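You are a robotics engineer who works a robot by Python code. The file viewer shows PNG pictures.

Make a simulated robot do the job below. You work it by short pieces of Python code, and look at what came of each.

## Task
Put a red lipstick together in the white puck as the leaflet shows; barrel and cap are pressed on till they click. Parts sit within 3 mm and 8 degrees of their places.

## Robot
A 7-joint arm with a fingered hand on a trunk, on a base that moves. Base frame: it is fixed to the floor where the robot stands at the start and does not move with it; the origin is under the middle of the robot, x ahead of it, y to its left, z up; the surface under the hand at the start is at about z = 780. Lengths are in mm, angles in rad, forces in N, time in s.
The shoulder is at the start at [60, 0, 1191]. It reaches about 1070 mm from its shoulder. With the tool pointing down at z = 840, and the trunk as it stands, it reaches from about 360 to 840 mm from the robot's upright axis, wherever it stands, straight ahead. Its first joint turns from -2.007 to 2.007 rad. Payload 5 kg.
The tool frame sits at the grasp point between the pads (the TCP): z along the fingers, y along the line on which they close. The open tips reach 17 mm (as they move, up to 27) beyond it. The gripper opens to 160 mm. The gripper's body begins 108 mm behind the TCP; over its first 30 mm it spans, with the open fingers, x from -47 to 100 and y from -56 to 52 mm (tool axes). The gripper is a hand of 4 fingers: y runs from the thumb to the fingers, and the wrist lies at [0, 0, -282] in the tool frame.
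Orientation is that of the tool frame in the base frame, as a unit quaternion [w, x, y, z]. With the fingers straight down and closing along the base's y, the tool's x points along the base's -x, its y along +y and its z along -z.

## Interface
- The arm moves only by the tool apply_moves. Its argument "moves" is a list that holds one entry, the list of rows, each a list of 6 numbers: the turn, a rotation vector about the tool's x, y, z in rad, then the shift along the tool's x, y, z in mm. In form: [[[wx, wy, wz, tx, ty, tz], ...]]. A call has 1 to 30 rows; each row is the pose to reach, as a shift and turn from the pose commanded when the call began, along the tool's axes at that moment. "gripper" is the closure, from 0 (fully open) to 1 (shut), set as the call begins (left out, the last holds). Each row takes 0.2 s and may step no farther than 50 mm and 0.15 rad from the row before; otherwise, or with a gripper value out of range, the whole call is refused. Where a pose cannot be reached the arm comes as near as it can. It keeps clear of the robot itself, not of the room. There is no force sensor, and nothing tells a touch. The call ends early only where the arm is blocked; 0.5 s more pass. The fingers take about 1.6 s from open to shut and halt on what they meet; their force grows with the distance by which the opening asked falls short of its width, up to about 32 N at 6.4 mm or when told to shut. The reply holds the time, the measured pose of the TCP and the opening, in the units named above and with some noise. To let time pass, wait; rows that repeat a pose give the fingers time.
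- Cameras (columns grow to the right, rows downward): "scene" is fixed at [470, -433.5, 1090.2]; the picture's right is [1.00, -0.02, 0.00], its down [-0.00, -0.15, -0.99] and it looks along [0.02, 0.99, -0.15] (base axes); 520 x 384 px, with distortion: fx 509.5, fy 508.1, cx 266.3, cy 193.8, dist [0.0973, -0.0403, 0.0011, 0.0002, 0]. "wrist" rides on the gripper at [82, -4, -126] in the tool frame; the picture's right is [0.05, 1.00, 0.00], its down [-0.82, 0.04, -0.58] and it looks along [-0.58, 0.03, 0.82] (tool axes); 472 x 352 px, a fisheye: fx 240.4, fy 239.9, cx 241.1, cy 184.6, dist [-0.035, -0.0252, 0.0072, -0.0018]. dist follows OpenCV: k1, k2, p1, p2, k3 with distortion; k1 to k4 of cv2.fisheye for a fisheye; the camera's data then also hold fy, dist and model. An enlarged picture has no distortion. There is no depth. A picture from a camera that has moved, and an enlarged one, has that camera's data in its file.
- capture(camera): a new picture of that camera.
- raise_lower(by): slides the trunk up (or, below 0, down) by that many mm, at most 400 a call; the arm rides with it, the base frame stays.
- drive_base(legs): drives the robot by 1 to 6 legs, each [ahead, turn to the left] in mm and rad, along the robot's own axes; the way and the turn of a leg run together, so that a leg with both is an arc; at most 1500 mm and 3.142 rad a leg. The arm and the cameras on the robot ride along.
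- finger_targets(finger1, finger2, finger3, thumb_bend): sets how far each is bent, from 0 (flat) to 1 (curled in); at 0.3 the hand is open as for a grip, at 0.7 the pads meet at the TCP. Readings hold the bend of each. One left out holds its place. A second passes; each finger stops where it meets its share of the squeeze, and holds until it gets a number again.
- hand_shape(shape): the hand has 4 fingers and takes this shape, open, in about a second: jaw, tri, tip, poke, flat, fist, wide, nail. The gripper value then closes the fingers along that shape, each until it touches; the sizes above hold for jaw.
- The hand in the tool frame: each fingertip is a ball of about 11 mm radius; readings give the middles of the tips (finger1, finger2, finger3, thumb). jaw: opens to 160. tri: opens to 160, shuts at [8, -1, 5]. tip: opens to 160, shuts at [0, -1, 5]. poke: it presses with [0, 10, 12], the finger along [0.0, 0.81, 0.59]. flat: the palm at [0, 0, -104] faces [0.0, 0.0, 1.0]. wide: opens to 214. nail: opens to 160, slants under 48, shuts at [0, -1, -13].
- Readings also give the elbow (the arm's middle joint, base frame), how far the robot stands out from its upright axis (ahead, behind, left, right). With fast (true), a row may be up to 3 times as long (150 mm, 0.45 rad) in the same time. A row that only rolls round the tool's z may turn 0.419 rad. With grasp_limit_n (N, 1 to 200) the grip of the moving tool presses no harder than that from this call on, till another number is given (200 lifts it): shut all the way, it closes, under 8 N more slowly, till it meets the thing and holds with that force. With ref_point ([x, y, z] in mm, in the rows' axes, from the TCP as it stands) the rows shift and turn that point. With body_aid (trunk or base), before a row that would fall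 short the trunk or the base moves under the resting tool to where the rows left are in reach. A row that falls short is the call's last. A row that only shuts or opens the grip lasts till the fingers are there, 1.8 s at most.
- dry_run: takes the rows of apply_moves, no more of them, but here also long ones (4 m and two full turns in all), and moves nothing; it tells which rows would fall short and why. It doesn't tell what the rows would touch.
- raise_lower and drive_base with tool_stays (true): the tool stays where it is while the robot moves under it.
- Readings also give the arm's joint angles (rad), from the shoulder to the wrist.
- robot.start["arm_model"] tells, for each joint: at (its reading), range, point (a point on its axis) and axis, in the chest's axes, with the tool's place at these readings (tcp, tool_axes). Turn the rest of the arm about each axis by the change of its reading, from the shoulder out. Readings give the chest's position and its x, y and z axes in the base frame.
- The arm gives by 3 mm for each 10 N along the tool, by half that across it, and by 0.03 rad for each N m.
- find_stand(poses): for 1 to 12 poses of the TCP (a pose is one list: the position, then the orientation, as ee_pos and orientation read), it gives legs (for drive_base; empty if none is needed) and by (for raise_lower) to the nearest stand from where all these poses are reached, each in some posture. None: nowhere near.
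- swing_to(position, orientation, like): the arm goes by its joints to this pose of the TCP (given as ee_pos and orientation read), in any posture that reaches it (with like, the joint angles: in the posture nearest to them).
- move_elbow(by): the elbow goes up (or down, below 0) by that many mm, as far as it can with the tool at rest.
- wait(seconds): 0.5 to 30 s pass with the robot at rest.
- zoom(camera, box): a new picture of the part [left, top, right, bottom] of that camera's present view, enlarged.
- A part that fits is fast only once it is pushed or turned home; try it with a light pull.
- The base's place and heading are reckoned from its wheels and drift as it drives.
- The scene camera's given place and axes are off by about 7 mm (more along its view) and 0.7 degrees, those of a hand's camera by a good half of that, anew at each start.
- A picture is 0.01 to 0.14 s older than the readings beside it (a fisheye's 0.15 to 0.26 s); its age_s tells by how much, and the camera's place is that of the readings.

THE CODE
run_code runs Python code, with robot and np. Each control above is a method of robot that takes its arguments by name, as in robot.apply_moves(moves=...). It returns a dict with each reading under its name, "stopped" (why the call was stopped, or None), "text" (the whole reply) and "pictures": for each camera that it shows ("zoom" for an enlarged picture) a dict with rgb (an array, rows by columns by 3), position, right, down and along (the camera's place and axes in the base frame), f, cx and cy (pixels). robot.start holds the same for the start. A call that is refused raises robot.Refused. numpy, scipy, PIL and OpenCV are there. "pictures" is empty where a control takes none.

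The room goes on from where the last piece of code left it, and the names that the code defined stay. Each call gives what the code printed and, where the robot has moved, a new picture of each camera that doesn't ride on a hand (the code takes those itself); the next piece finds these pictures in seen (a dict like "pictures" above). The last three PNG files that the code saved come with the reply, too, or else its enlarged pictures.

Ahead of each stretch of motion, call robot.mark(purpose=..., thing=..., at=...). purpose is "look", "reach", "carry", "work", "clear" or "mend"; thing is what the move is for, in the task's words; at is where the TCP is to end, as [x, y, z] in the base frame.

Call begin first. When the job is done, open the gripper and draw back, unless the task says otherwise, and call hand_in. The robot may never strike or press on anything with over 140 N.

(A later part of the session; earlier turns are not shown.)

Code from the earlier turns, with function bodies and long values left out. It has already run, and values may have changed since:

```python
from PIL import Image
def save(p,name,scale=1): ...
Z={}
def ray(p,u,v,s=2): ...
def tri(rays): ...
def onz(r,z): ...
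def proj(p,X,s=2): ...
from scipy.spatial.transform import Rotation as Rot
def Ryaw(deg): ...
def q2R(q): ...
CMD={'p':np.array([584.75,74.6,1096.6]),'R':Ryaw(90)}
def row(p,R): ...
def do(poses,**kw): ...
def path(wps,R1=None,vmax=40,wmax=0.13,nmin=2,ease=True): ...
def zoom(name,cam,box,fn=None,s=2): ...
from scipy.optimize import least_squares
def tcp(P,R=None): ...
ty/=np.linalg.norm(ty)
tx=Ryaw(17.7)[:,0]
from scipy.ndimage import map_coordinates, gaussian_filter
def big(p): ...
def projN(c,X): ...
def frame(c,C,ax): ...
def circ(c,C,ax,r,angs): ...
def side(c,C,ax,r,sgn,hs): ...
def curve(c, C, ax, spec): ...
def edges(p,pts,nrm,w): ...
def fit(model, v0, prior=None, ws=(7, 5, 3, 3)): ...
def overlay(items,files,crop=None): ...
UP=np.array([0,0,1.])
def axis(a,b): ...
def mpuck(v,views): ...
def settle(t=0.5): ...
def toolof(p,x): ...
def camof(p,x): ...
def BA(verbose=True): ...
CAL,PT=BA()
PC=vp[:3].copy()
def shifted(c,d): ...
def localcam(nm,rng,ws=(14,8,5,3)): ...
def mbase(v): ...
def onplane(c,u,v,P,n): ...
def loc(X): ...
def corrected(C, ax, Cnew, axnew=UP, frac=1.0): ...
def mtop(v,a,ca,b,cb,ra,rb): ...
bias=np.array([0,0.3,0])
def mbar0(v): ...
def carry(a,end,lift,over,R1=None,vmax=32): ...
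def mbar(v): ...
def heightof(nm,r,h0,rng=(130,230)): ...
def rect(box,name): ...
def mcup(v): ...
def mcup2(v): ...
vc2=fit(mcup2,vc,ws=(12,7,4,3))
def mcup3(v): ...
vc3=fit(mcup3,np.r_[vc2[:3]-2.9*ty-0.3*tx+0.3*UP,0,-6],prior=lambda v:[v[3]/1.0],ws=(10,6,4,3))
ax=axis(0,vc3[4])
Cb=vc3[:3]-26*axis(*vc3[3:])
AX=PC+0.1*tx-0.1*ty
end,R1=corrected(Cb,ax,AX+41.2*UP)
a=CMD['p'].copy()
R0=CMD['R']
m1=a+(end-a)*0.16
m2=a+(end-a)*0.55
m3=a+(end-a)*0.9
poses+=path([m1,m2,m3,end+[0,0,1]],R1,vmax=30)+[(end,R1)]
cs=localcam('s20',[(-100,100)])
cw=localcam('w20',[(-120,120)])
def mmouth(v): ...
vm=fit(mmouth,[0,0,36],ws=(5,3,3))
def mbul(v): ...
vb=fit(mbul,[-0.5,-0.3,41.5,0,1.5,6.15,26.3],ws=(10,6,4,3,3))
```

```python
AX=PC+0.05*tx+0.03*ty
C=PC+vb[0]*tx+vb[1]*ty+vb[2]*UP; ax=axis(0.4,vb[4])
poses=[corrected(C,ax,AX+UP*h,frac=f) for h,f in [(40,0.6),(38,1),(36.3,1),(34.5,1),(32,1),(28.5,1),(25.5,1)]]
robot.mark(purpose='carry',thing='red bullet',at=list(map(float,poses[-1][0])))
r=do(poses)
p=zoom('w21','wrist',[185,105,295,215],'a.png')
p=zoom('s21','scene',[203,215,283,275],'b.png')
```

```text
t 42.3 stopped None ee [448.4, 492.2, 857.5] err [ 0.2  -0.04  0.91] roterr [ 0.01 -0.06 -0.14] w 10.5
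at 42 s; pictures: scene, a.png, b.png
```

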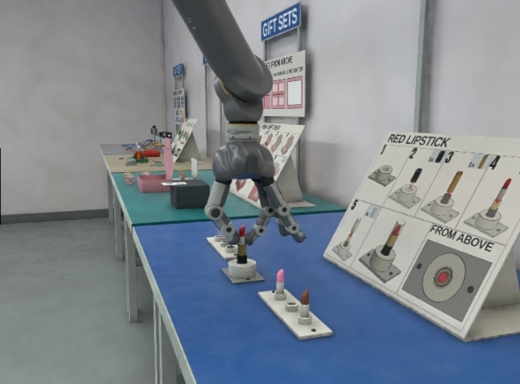

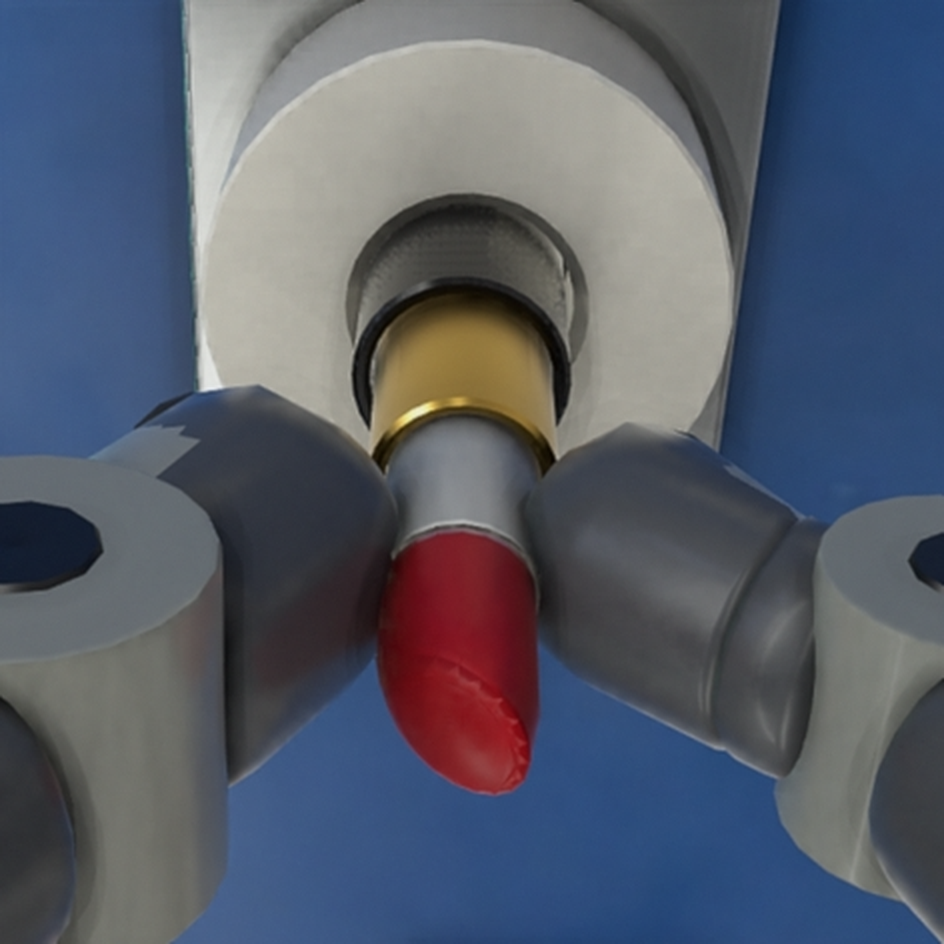

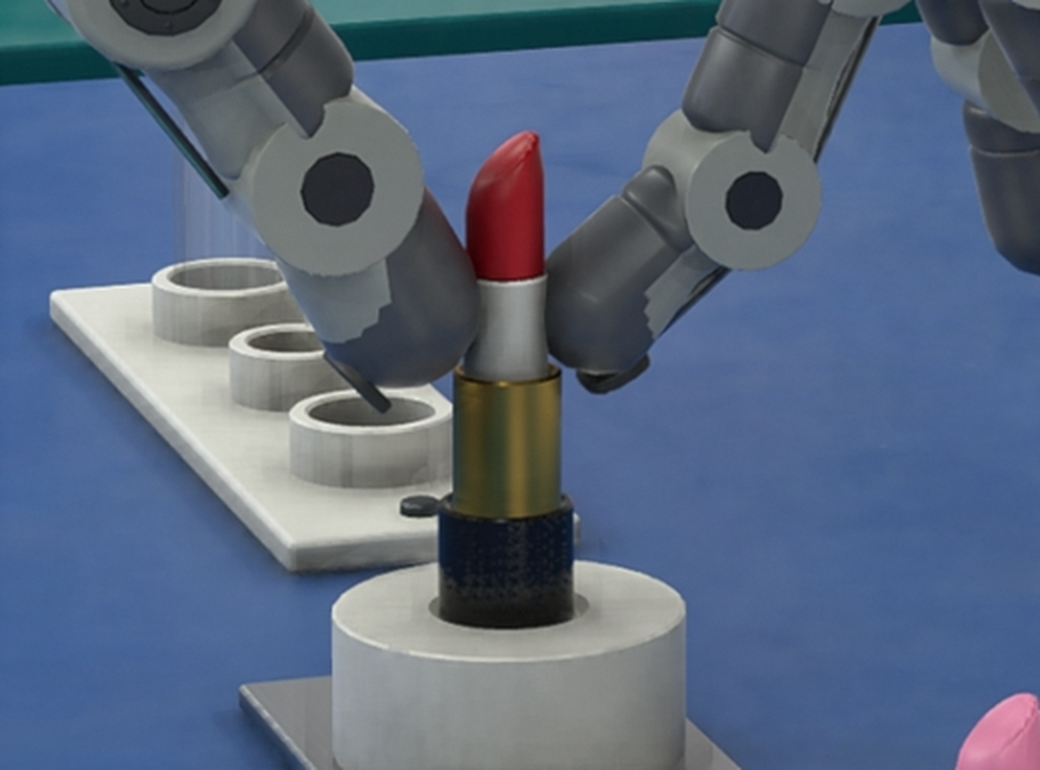

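```python
robot.mark(purpose='clear',thing='red bullet',at=list(map(float,CMD['p'])))
r=do([(CMD['p'],CMD['R'])],gripper=0.79)
p=zoom('w22','wrist',[200,115,280,195],'a.png')
p=zoom('s22','scene',[203,215,283,275],'b.png')
print(r['fingertips'])
```

```text
t 43.8 stopped None ee [449.5, 492.0, 856.4] err [ 1.3  -0.24 -0.19] roterr [ 0.01 -0.06 -0.14] w 35.3
[[30.4, 122.1, -14.2], [-0.3, 26.4, 5.6], [-30.1, 122.2, -12.1], [-0.8, -29.0, 4.5]]
at 44 s; pictures: scene, a.png, b.png
```

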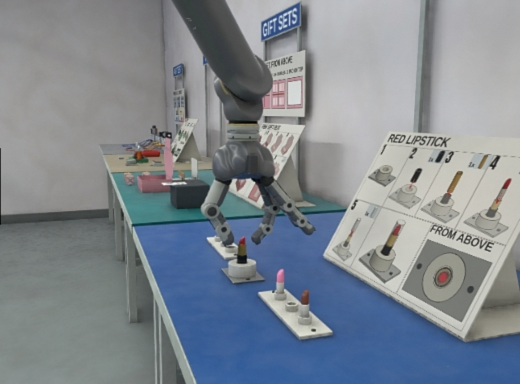

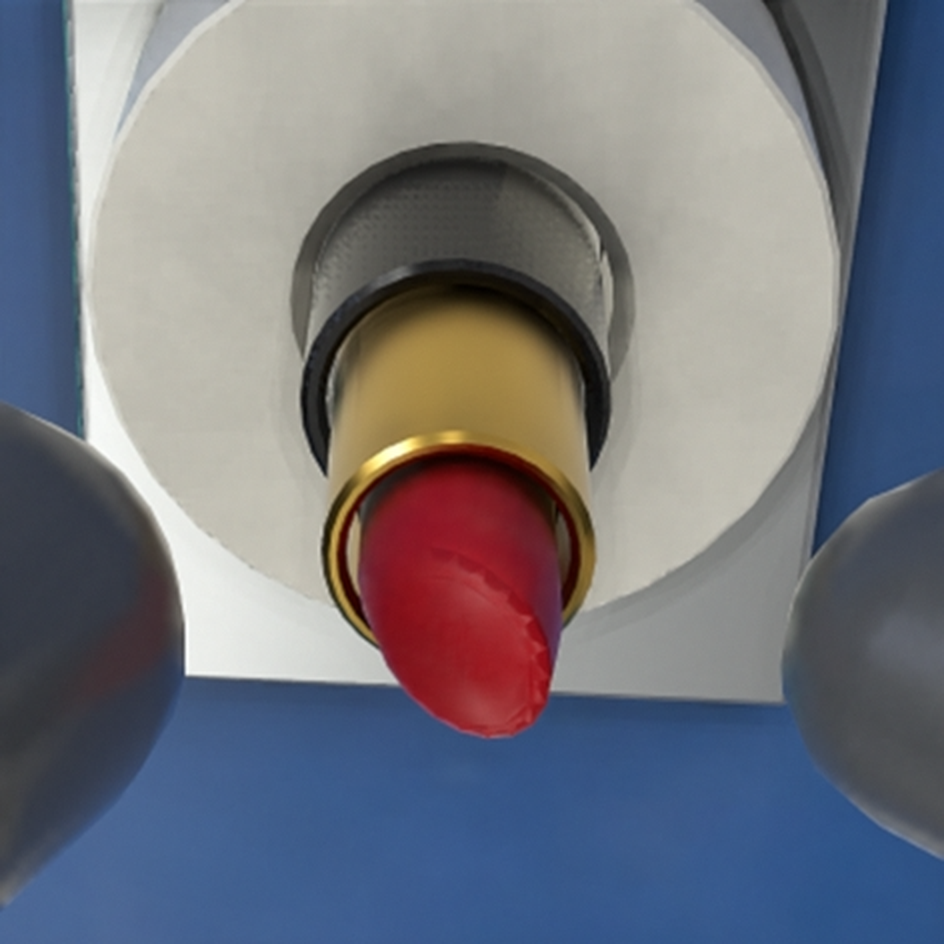

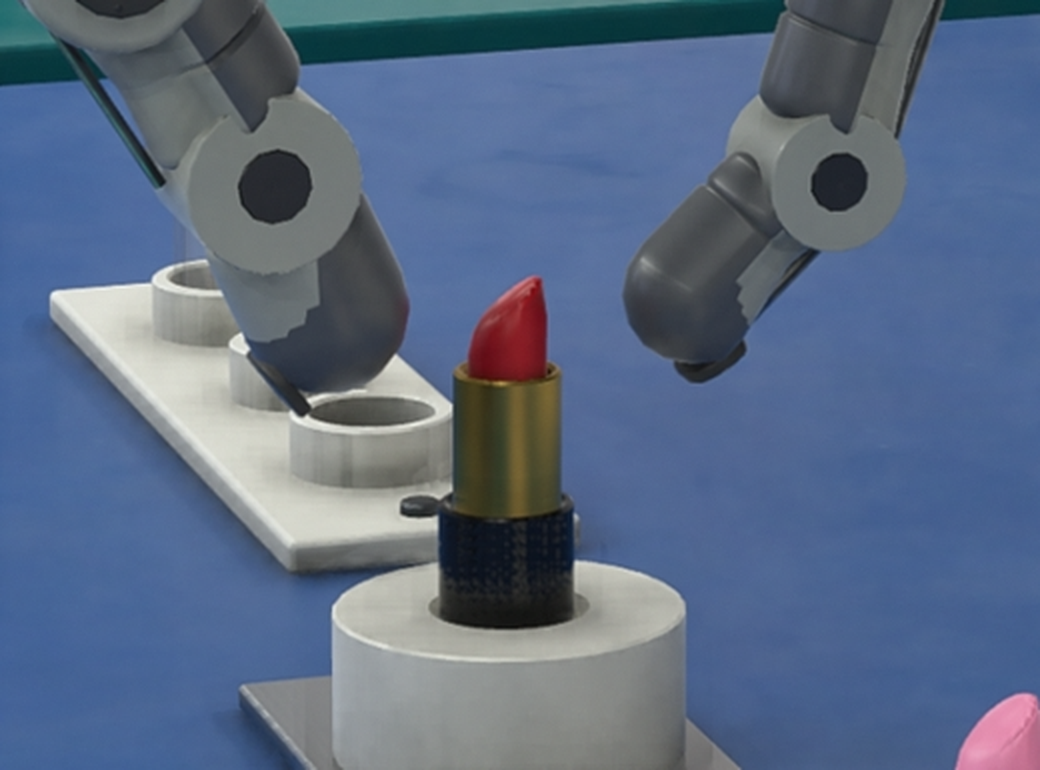

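```python
cs=localcam('s22',[(-100,100)])
print('tip',loc(onplane(cs,537,276,PC+4.5*ty,np.array([0,1,0]))))
# re-project each wrist view onto a common frame that looks at the wax's cut face
def crop(nm,c,X,half=9,N=470):
    v=X-c['position']; v/=np.linalg.norm(v); rt=np.cross(v,UP); rt/=np.linalg.norm(rt); dn=np.cross(v,rt)
    g=np.linspace(-half,half,N); P=X+g[None,:,None]*rt+g[:,None,None]*dn
    uv=projN(c,P.reshape(-1,3)); b=big(Z[nm])
    im=np.stack([map_coordinates(b[...,k],[uv[:,1],uv[:,0]],order=3,mode='nearest') for k in range(3)],1).reshape(N,N,3)
    print(nm,'azimuth',np.degrees(np.arctan2(v[1],v[0])),'elev',np.degrees(np.arcsin(-v[2])))
    return np.clip(im,0,255).astype(np.uint8)
c22=localcam('w22',[(60,120),(-120,-60)]); c20=localcam('w20',[(-120,120)])
X20=C+axis(0.4,vb[4])*(25.8+14)
ims=[crop('w18',camof(Z['w18'],CAL),vc2[:3]+14*UP),crop('w20',c20,X20),crop('w22',c22,AX+43*UP)]
Image.fromarray(np.hstack(ims)).save('a.png')
ims=[crop('s18',camof(Z['s18'],CAL),vc2[:3]+14*UP),crop('s20',localcam('s20',[(-100,100)]),X20),crop('s22',cs,AX+43*UP)]
Image.fromarray(np.hstack(ims)).save('b.png')
```

```text
fit rms 0.2770220193461008
s22 shift [ 0.07 -0.05 -0.01]
tip [-0.07  4.72 49.79]
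fit rms 1.5659945292383661
w22 shift [-0.23  0.44  0.1 ]
fit rms 0.8236885658169502
w20 shift [-0.64  0.95 -0.04]
w18 azimuth -60.5674830577443 elev 54.67925659354346
w20 azimuth -73.13032693417941 elev 54.59391762447023
w22 azimuth -71.3403576887433 elev 59.732471697485884
s18 azimuth 85.4384684239803 elev 19.058713143724187
fit rms 0.26555513644045425
s20 shift [ 0.07 -0.04 -0.01]
s20 azimuth 91.1899510086433 elev 12.080961262126946
s22 azimuth 91.2433848295391 elev 14.33372941576109
at 44 s; pictures: a.png, b.png
```

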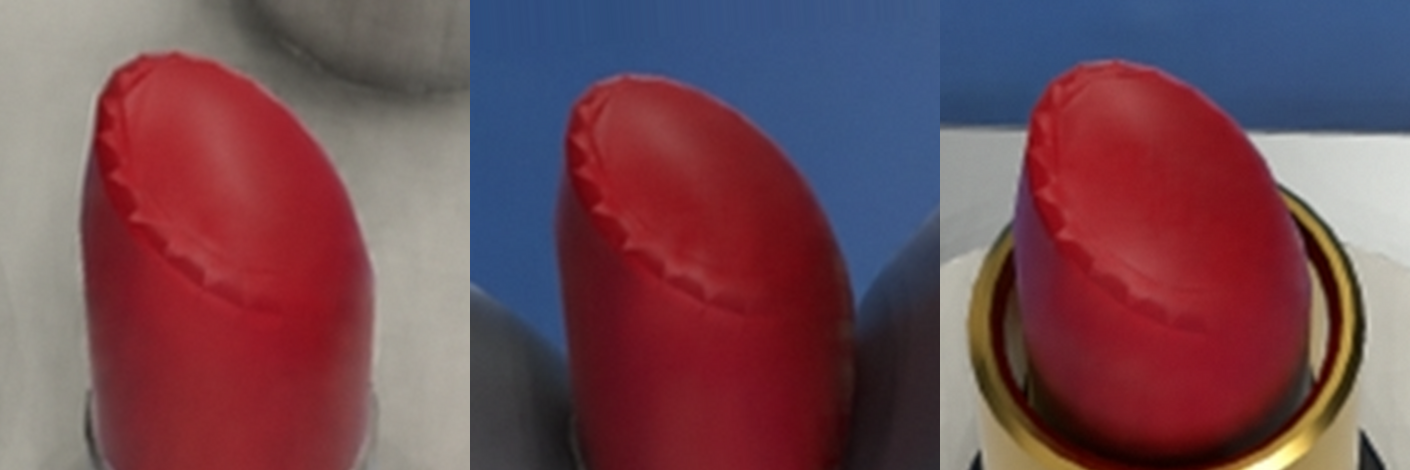

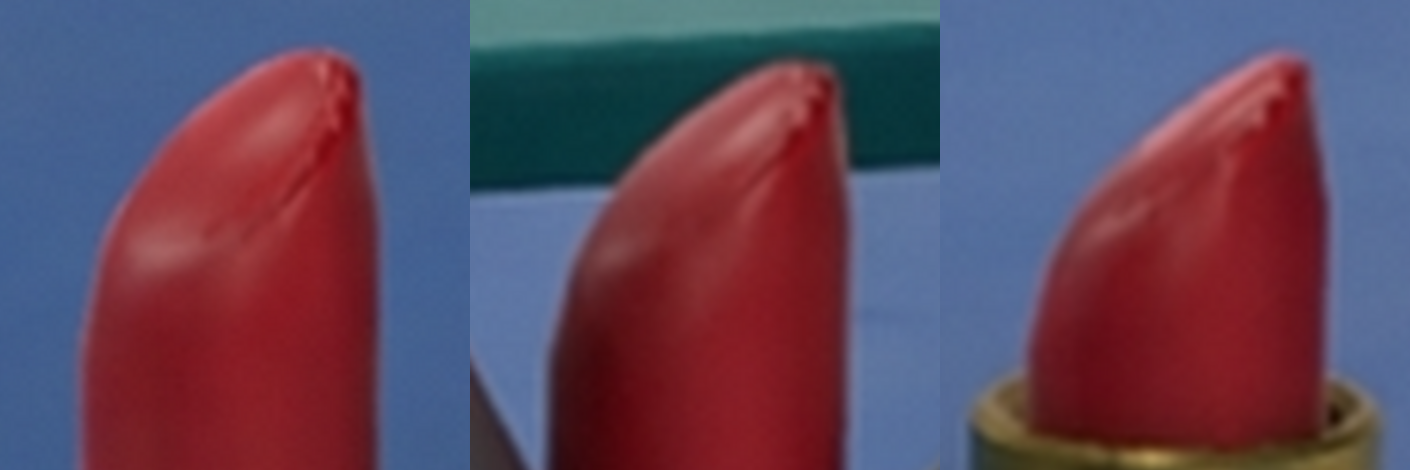

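```python
from scipy import ndimage as ndi
def view(nm,c,X,half=10,N=500):
    v=X-c['position']; D=np.linalg.norm(v); v=v/D; rt=np.cross(v,UP); rt/=np.linalg.norm(rt); dn=np.cross(v,rt)
    g=np.linspace(-half,half,N); P=X+g[None,:,None]*rt+g[:,None,None]*dn
    uv=projN(c,P.reshape(-1,3)); b=big(Z[nm])
    im=np.stack([map_coordinates(b[...,k],[uv[:,1],uv[:,0]],order=3,mode='nearest') for k in range(3)],1).reshape(N,N,3)
    return dict(nm=nm,im=im,g=g,v=v,rt=rt,dn=dn,D=D)
TH=np.radians(np.arange(0,181,7.5))
def support(V,thr=25,ymax=2.0):
    im=V['im']; m=ndi.gaussian_filter(im[...,0]-np.maximum(im[...,1],im[...,2]),2)>thr
    m[V['g']>ymax]=False; m=ndi.binary_opening(m,iterations=4)
    lab,n=ndi.label(m); m=lab==lab[len(V['g'])//2-20,len(V['g'])//2]
    yy,xx=np.nonzero(m); x=V['g'][xx]; y=-V['g'][yy]; V['m']=m
    V['h']=np.array([(x*np.cos(t)+y*np.sin(t)).max() for t in TH]); return V
RHO=np.array([0,2.5,3.8,4.6,5.1,5.45,5.7]); AA=np.radians(np.arange(0,360,5))
def shape(sp,phi,ax=UP):
    s=sp[0]; f=np.r_[0,np.cumsum(np.abs(sp[2:8]))]
    x=np.outer(RHO,np.cos(AA)); y=np.outer(RHO,np.sin(AA)); z=4+s*x-f[:,None]+sp[1]*x**2
    c,s_=np.cos(np.radians(phi)),np.sin(np.radians(phi))
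    P=np.column_stack([(c*x-s_*y).ravel(),(s_*x+c*y).ravel(),z.ravel()])
    P=np.vstack([P,np.column_stack([5.7*np.cos(AA),5.7*np.sin(AA),0*AA-5])])
    return P@Rot.from_rotvec(np.cross(UP,ax)).as_matrix().T
def msup(V,P):
    k=V['D']/(V['D']+P@V['v']); x=(P@V['rt'])*k; y=-(P@V['dn'])*k
    return (np.outer(x,np.cos(TH))+np.outer(y,np.sin(TH))).max(0)
def vres(V,P):
    e=msup(V,P)-V['h']; A=np.column_stack([np.cos(TH),np.sin(TH),np.ones_like(TH)*1.0])
    w=np.linalg.solve(A.T@A+np.diag([0,0,2.0]),A.T@e); return np.r_[e-A@w,w[2]*1.4]
Xr=vc2[:3]+14*UP
G0=[support(view(n,camof(Z[n],CAL),Xr)) for n in ['w18','s18','w1b','w6b','sb']]
G1=[support(view('w20',c20,X20)),support(view('s20',localcam('s20',[(-100,100)]),X20))]
G2=[support(view('w22',c22,AX+43*UP)),support(view('s22',cs,AX+43*UP))]
ax20=axis(0.4,vb[4])
def rs(u):
    return np.concatenate([vres(V,shape(u[3:],u[i],a_)) for i,(G_,a_) in enumerate([(G0,UP),(G1,ax20),(G2,UP)]) for V in G_]+[u[5:]*0.01])
sol=least_squares(rs,np.r_[17,17,5,0.7,0,0.1,0.1,0.3,0.5,1,2],loss='soft_l1',f_scale=0.05); print(sol.x,np.sqrt(np.mean(sol.fun**2))); SP=sol.x[3:]
def yawof(V,ax=UP):
    ph=np.arange(-40,70,1.); c=[np.sum(vres(V,shape(SP,p_,ax))**2) for p_ in ph]; return ph[int(np.argmin(c))],round(float(np.sqrt(min(c)/25)),3)
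for G_,a_ in [(G0,UP),(G1,ax20),(G2,UP)]: print([(V['nm'],*yawof(V,a_)) for V in G_])
Image.fromarray(np.hstack([(np.clip(V['im'],0,255)*(0.5+0.5*V['m'][...,None])).astype(np.uint8)[::2,::2] for V in G0+G1+G2])).save('a.png')
```

```text
fit rms 0.26555513644045425
s20 shift [ 0.07 -0.04 -0.01]
[20.07 29.48 13.23  0.79 -0.01 -0.54 -0.54  0.28  0.69  2.58  2.43] 0.1379940614707721
[('w18', np.float64(20.0), 0.022), ('s18', np.float64(23.0), 0.099), ('w1b', np.float64(28.0), 0.047), ('w6b', np.float64(9.0), 0.099), ('sb', np.float64(21.0), 0.083)]
[('w20', np.float64(15.0), 0.069), ('s20', np.float64(32.0), 0.137)]
[('w22', np.float64(26.0), 0.308), ('s22', np.float64(13.0), 0.11)]
at 44 s; pictures: none, as the robot has not moved
```

```python
Image.fromarray(np.hstack([(np.clip(V['im'],0,255)*(0.4+0.6*V['m'][...,None])).astype(np.uint8)[::2,::2] for V in [G0[0],G0[1]]+G1+G2])).save('a.png')
p=zoom('w22z','wrist',[215,148,265,188]); print(p['f'])
c22z=dict(c22); c22z.update(f=p['f'],cx=p['cx'],cy=p['cy'])
def enh(V):
    r_=V['im'][...,0]; hp=ndi.gaussian_filter(r_,1.5)-ndi.gaussian_filter(r_,14)
    return np.clip(128+hp*9,0,255).astype(np.uint8)
c20b=dict(c20); c20b.update(f=Z['w20b']['f'],cx=Z['w20b']['cx'],cy=Z['w20b']['cy'])
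VV=[view('w18',camof(Z['w18'],CAL),Xr,8),view('w20b',c20b,X20,8),view('w22z',c22z,AX+43*UP,8)]
Image.fromarray(np.hstack([enh(V) for V in VV])).save('b.png')
Image.fromarray(np.hstack([np.clip(V['im']*1.3,0,255).astype(np.uint8) for V in VV])).save('c.png')
```

```text
1760.8
at 44 s; pictures: a.png, b.png, c.png
```

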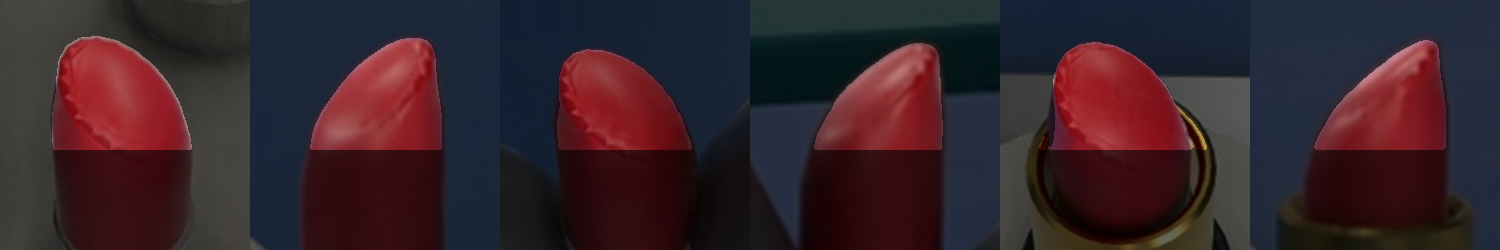

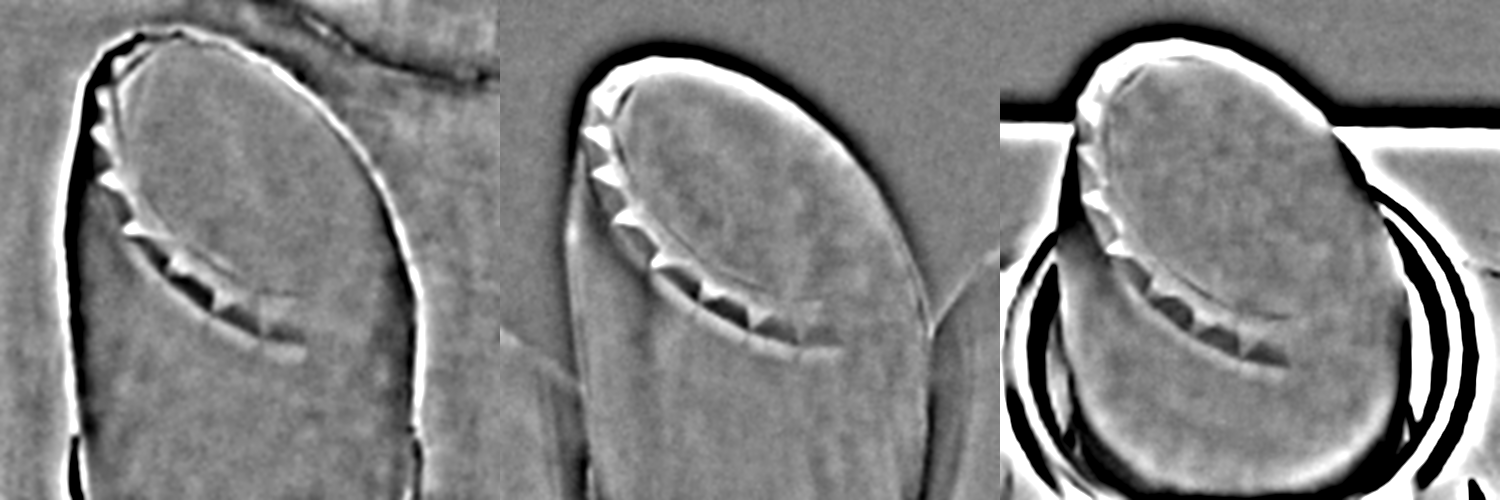

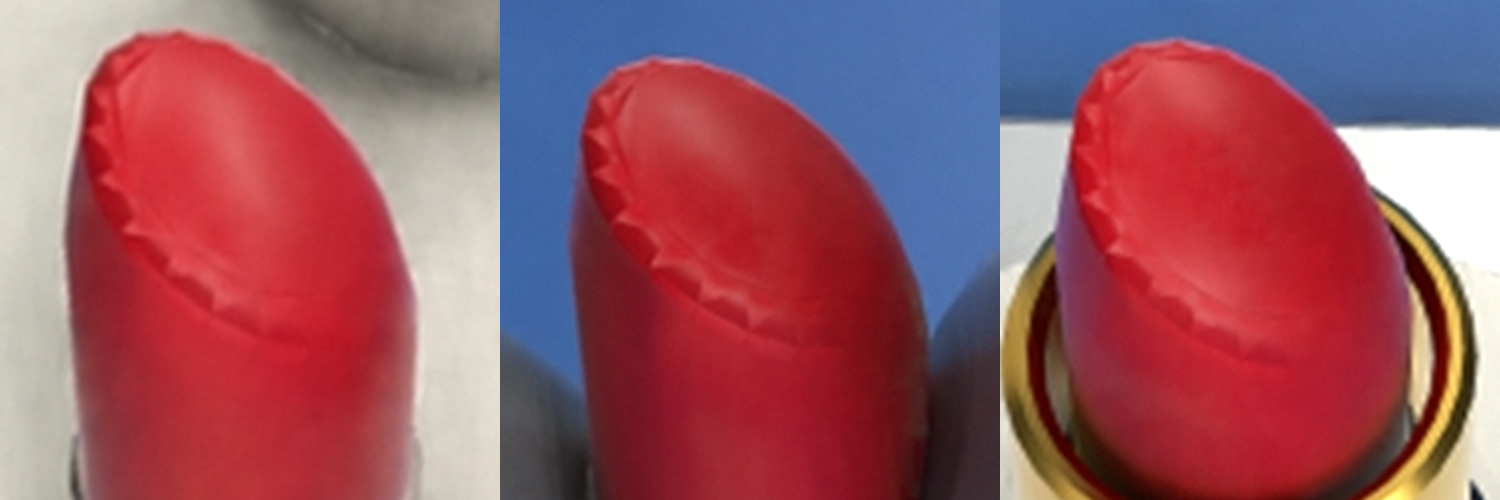

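```python
Rc=Ryaw(17.7)@Rot.from_rotvec([np.radians(-3.0),0,0]).as_matrix()@Rot.from_rotvec([0,np.radians(3.5),0]).as_matrix()
PIN=np.array([-0.2,0.6,5.2])
CAPT=np.array([390.4,736.9,829.5])
G=CAPT-8.5*UP; end=tcp(G,Rc)-bias
a=CMD['p'].copy()
m1=a+(end-a)*0.07; m1[2]=a[2]+12
m2=a+(end-a)*0.5; m2[2]=870
m3=a+(end-a)*0.95; m3[2]=end[2]+22
poses=path([m1,m2,m3,end+[0,0,2.5]],Rc,vmax=36)+[(end,Rc)]
print(np.array([q[0] for q in poses]))
d=robot.dry_run(moves=[[row(*q) for q in poses]]); print(d['text'])
```

```text
[[445.49 503.53 866.49]
 [440.22 525.48 869.1 ]
 [433.49 553.52 869.65]
 [425.85 585.32 869.93]
 [417.76 619.   869.96]
 [409.69 652.6  867.54]
 [402.16 683.95 862.16]
 [395.69 710.88 854.23]
 [391.24 729.42 842.24]
 [389.61 736.22 828.66]
 [389.61 736.22 826.16]]
would fall short: row 10, 11 (row 10: the arm is stretched; short by 8.0 mm and 0.0 rad; the last pose is in reach with the trunk moved by -50.0 mm; with body_aid the robot looks for a place from which the rows are in reach)
fingertips at the last pose, as now bent (base frame): [[497.0, 801.0, 849.0], [416.0, 745.0, 822.0], [515.0, 744.0, 843.0], [362.0, 728.0, 821.0]]
at 44 s; pictures: scene
```

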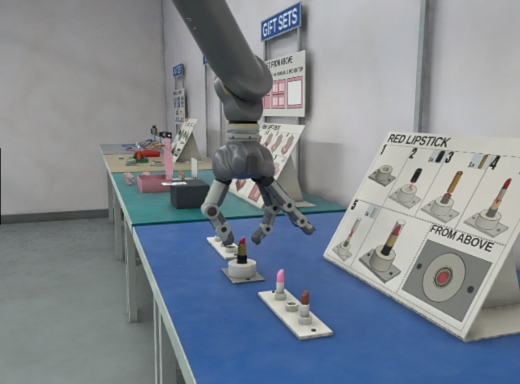

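```python
def Rof(yaw,roll,lean): return Ryaw(yaw)@Rot.from_rotvec([np.radians(roll),0,0]).as_matrix()@Rot.from_rotvec([0,np.radians(lean),0]).as_matrix()
for lean in (6,8,10):
    R_=Rof(17.7,-3.5,lean); e=tcp(G,R_)-bias
    rad=np.array([e[0],e[1],0])/np.hypot(e[0],e[1])
    d=robot.dry_run(moves=[[row(e+[0,0,25],R_)]+[row(e+rad*k,R_) for k in (0,4,8,12,16,20,25)]]); print(lean,d['text'].split('\n')[0])
```

```text
6 would fall short: row 5, 6, 7, 8 (row 5: the arm is stretched; short by 5.0 mm and 0.0 rad; no clear posture reaches the last pose from here; it does with the base 300.0 mm ahead and 0.0 to the left and the trunk moved by -150.0; it does with the tool turned by [0.506, 0.157, 0.035] rad about the base axes; with body_aid the robot looks for a place from which the rows are in reach)
8 would fall short: row 7, 8 (row 7: the arm is stretched; short by 7.0 mm and 0.0 rad; no clear posture reaches the last pose from here; it does with the base 300.0 mm ahead and 0.0 to the left; it does with the tool turned by [0.227, -0.122, -0.017] rad about the base axes; with body_aid the robot looks for a place from which the rows are in reach)
10 would fall short: row 8 (row 8: the arm is stretched; short by 5.0 mm and 0.0 rad; the last pose is in reach with the trunk moved by -50.0 mm; with body_aid the robot looks for a place from which the rows are in reach)
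at 44 s; pictures: scene
```

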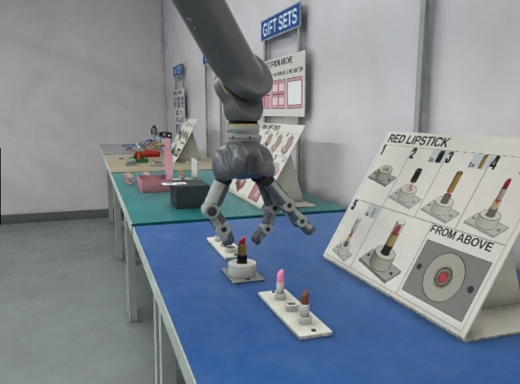

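```python
Rc=Rof(17.7,-3.5,8)
end=tcp(G,Rc)-bias
robot.mark(purpose='reach',thing='clear cap',at=list(map(float,end)))
a=CMD['p'].copy()
m1=a+(end-a)*0.07; m1[2]=a[2]+12
m2=a+(end-a)*0.5; m2[2]=870
m3=a+(end-a)*0.95; m3[2]=end[2]+22
poses=path([m1,m2,m3,end+[0,0,2.5]],Rc,vmax=36)+[(end,Rc)]
d=robot.dry_run(moves=[[row(*q) for q in poses]]); print(d['text'].split('\n')[0])
assert 'every row' in d['text']
r=do(poses,gripper=0.79); settle(); print(r['joint angles'])
p=zoom('w23','wrist',[185,105,295,215],'a.png')
p=zoom('s23','scene',[184,205,264,265],'b.png')
```

```text
every row is in reach
t 46.5 stopped None ee [390.0, 735.4, 825.6] err [ 0.31 -0.42 -0.53] roterr [-0.35  0.07 -0.17] w 35.2
t 47.0 ee [390.0, 735.6, 825.3] err [ 0.31 -0.22 -0.83] w 35.2 [0.02, 0.62, 0.02, 0.61] [[29.9, 124.7, -13.9], [-0.3, 26.4, 5.6], [-30.3, 122.7, -13.3], [-0.8, -29.0, 4.5]]
[-1.122, 1.405, 0.037, 0.55, -0.323, 1.234, 0.468]
at 47 s; pictures: scene, a.png, b.png
```

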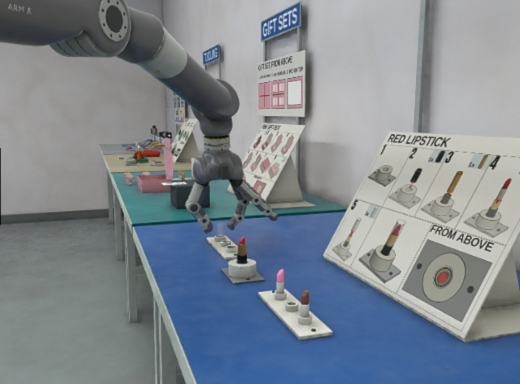

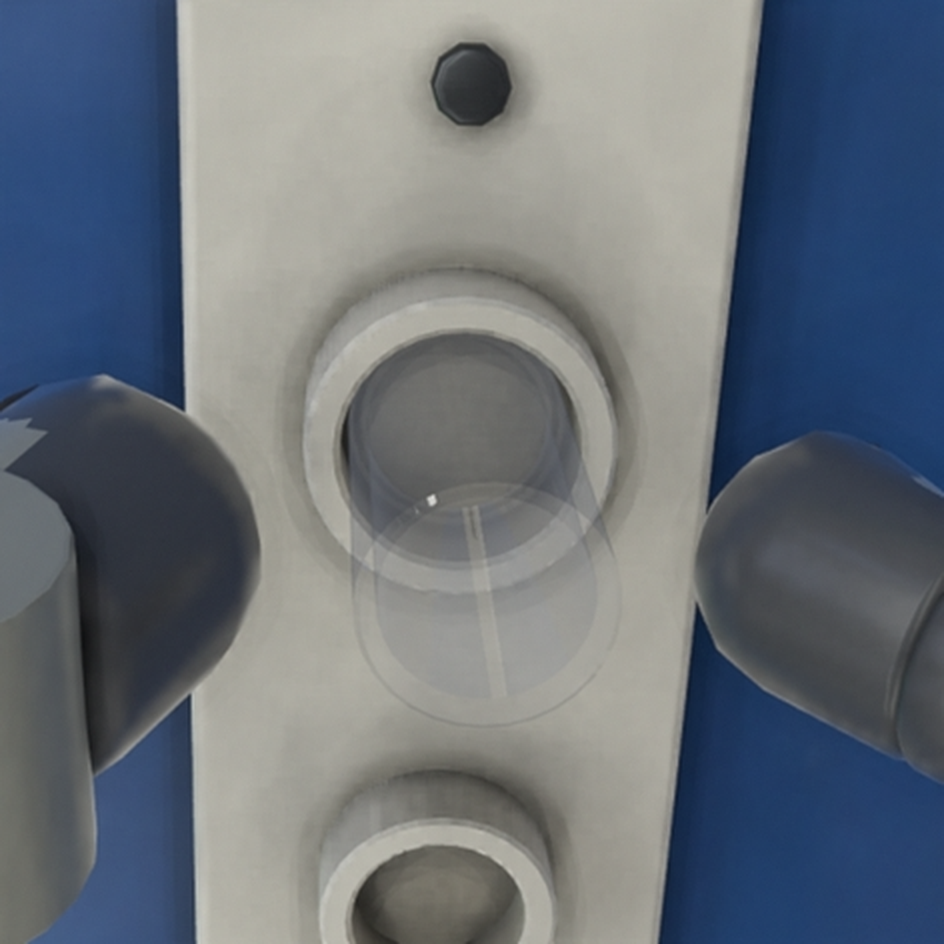

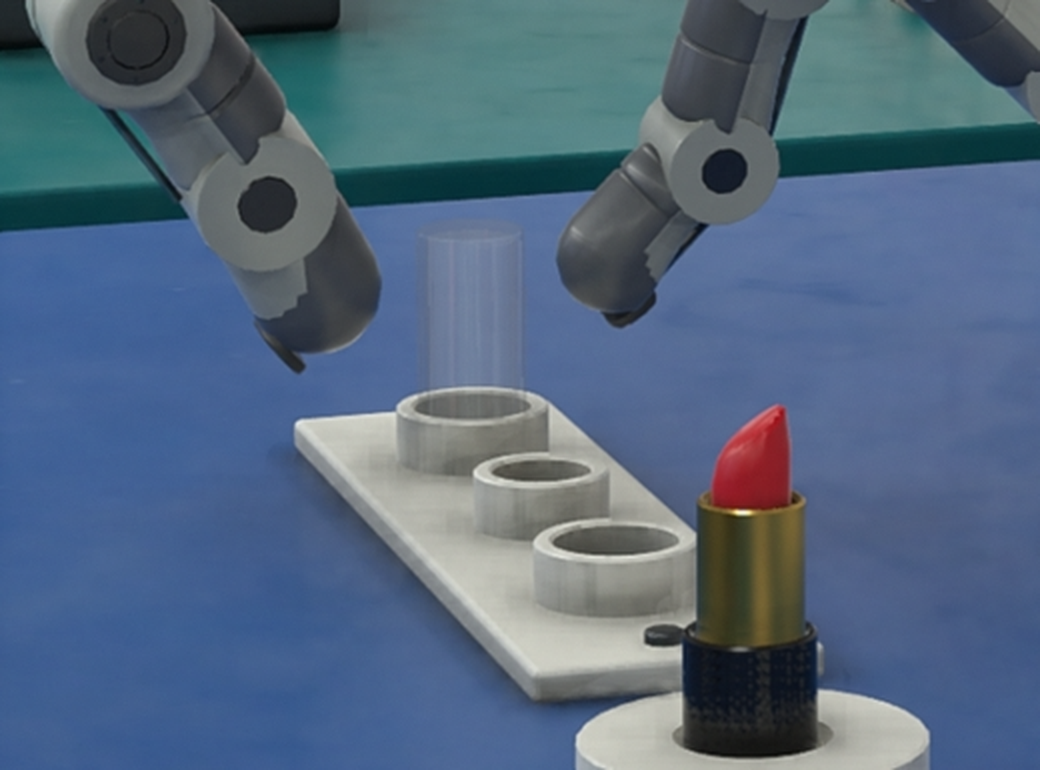

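```python
cs=camof(Z['s23'],CAL); cw=camof(Z['w23'],CAL)
def mcap0(v):
    C=v[:3]; r=v[3]
    return [('s23',cs,C,UP,s) for s in [('c',-0.1,r-0.2,130,230),('s',r,1,-26,-3),('s',r,-1,-26,-3)]]+[('w23',cw,C,UP,s) for s in [('c',-0.3,r,90,270)]]
v0=fit(mcap0,np.r_[CAPT,9.85],ws=(10,6,4,3)); print(v0)
ee,Rm=toolof(Z['w23'],CAL); print('in tool',Rm.T@(v0[:3]-8.5*UP-ee))
overlay(mcap0(v0),{'s23':'a.png','w23':'b.png'})
```

```text
fit rms 0.3290768234985083
[390.18 736.04 830.34   9.66]
in tool [-0.33  0.18  3.88]
at 47 s; pictures: a.png, b.png
```

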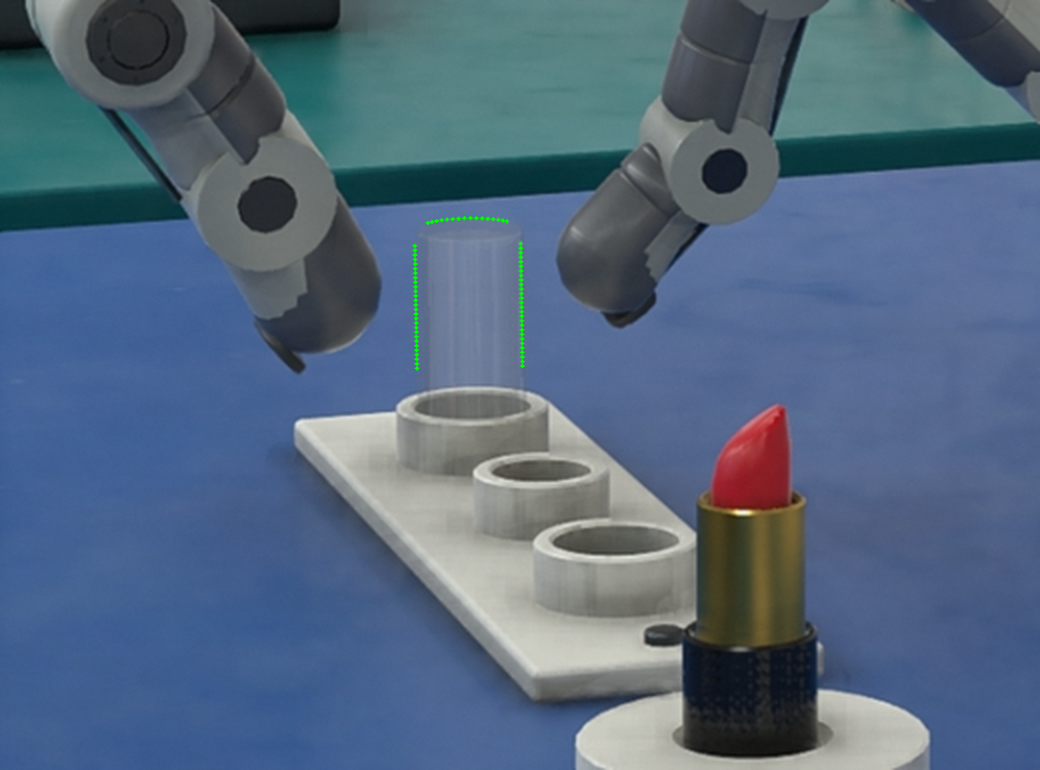

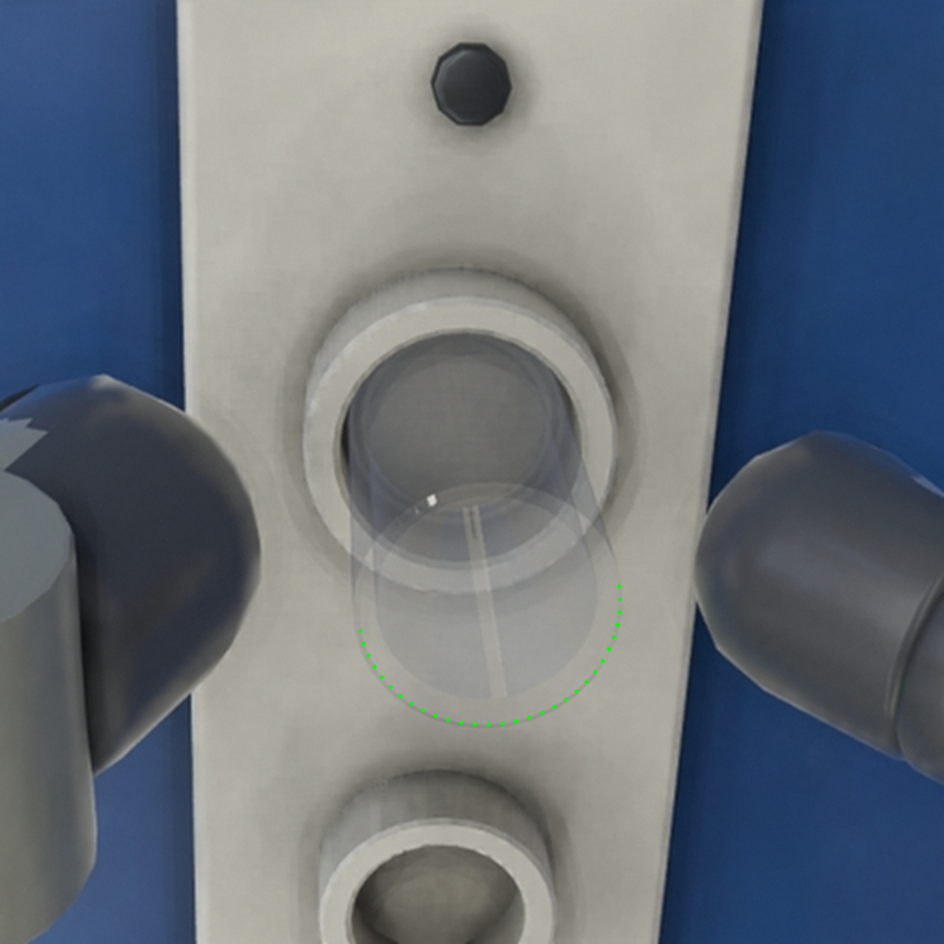

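```python
r=do([(CMD['p'],CMD['R'])],gripper=1.0,grasp_limit_n=30)
print(r['fingertips'],r['bend'])
p=zoom('w24','wrist',[185,105,295,215],'a.png')
p=zoom('s24','scene',[184,205,264,265],'b.png')
```

```text
t 48.7 stopped None ee [390.0, 735.6, 825.3] err [ 0.31 -0.22 -0.83] roterr [-0.19  0.1  -0.16] w 16.9
[[29.5, 112.4, -4.9], [0.3, 16.5, 5.3], [-29.6, 108.5, -2.4], [0.5, -19.3, 2.7]] [0.13, 0.67, 0.14, 0.66]
at 49 s; pictures: scene, a.png, b.png
```

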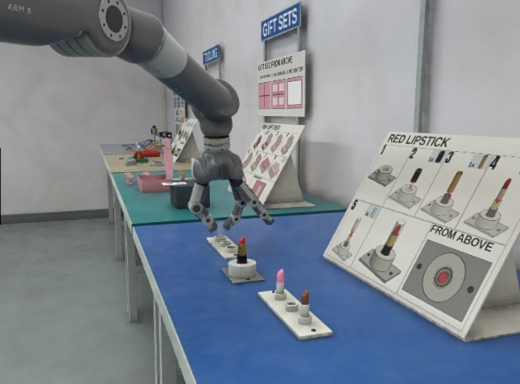

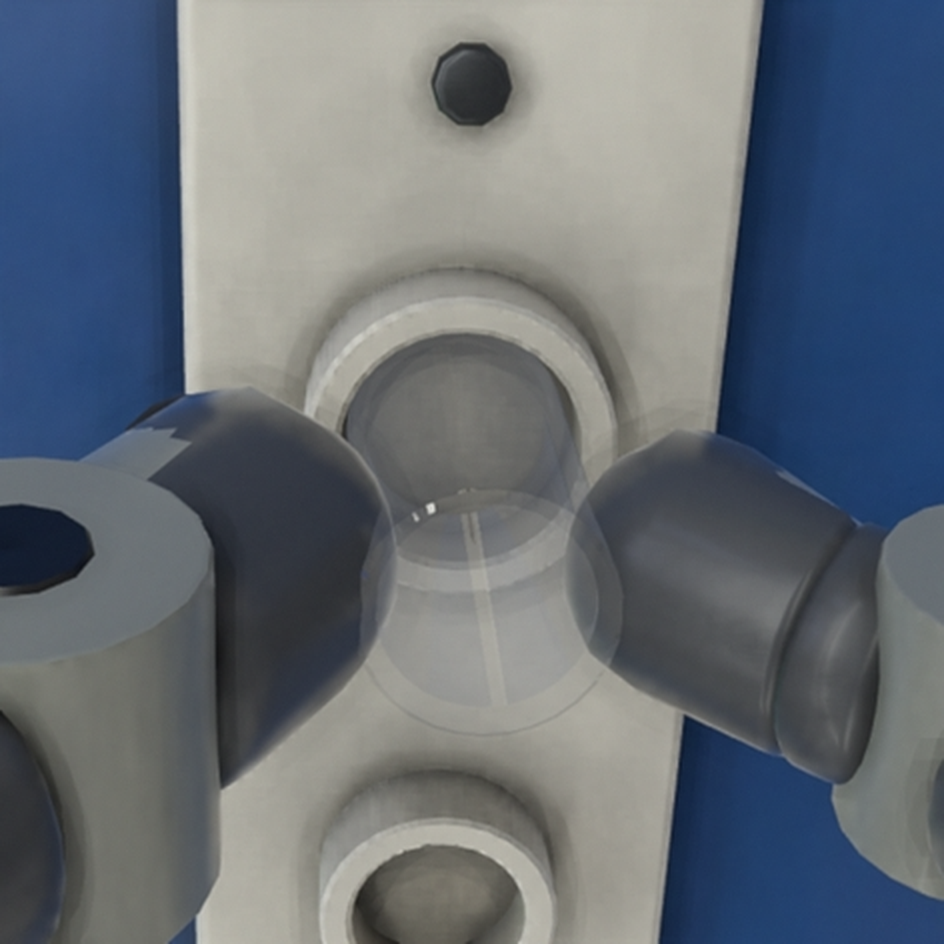

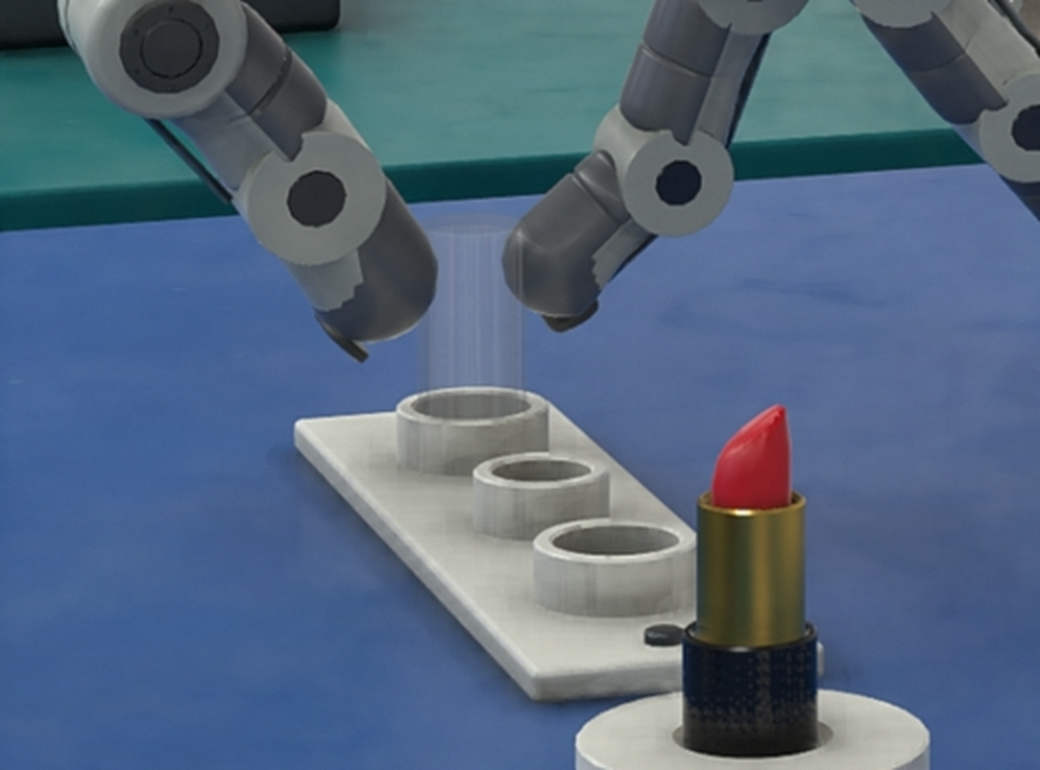

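```python
a=CMD['p'].copy(); Ct=np.array([v0[0],v0[1],831.2])+0.15*ty
end=a+(AX+(55+42.7)*UP-Ct)
robot.mark(purpose='carry',thing='clear cap',at=list(map(float,end-38*UP)))
R0=CMD['R']; poses=[(a+[0,0,h],R0) for h in [4,12,26]]
CMD['p']=poses[-1][0]
m1=a+(end-a)*0.13; m1[2]=a[2]+56
m2=a+(end-a)*0.55; m2[2]=end[2]+8
m3=a+(end-a)*0.9; m3[2]=end[2]+7
poses+=path([m1,m2,m3,end+[0,0,1]],vmax=36)+[(end,R0)]; CMD['p']=a
print(np.array([q[0] for q in poses]))
r=do(poses); settle()
p=zoom('w25','wrist',[185,90,295,200],'a.png')
p=zoom('s25','scene',[203,200,283,260],'b.png')
p=zoom('w25b','wrist',[202,115,282,195],'c.png')
p=zoom('s25p','scene',[203,222,283,282])
```

```text
[[389.69 735.82 830.13]
 [389.69 735.82 838.13]
 [389.69 735.82 852.13]
 [391.92 726.17 863.68]
 [395.77 709.58 878.95]
 [401.67 684.06 890.64]
 [408.68 653.81 900.45]
 [416.32 620.8  906.82]
 [424.1  587.22 907.97]
 [431.45 555.48 907.74]
 [437.93 527.51 907.28]
 [443.07 505.31 905.37]
 [446.35 491.11 900.99]
 [446.35 491.11 899.99]]
t 52.0 stopped None ee [444.4, 491.8, 900.5] err [-1.95  0.69  0.51] roterr [-0.27  0.17 -0.23] w 17.1
t 52.5 ee [444.9, 491.4, 900.5] err [-1.45  0.29  0.51] w 17.1 [0.26, 0.67, 0.18, 0.66] [[30.1, 96.1, 5.1], [0.3, 16.5, 5.3], [-29.8, 103.5, 1.7], [0.5, -19.3, 2.7]]
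at 53 s; pictures: scene, a.png, b.png, c.png
```

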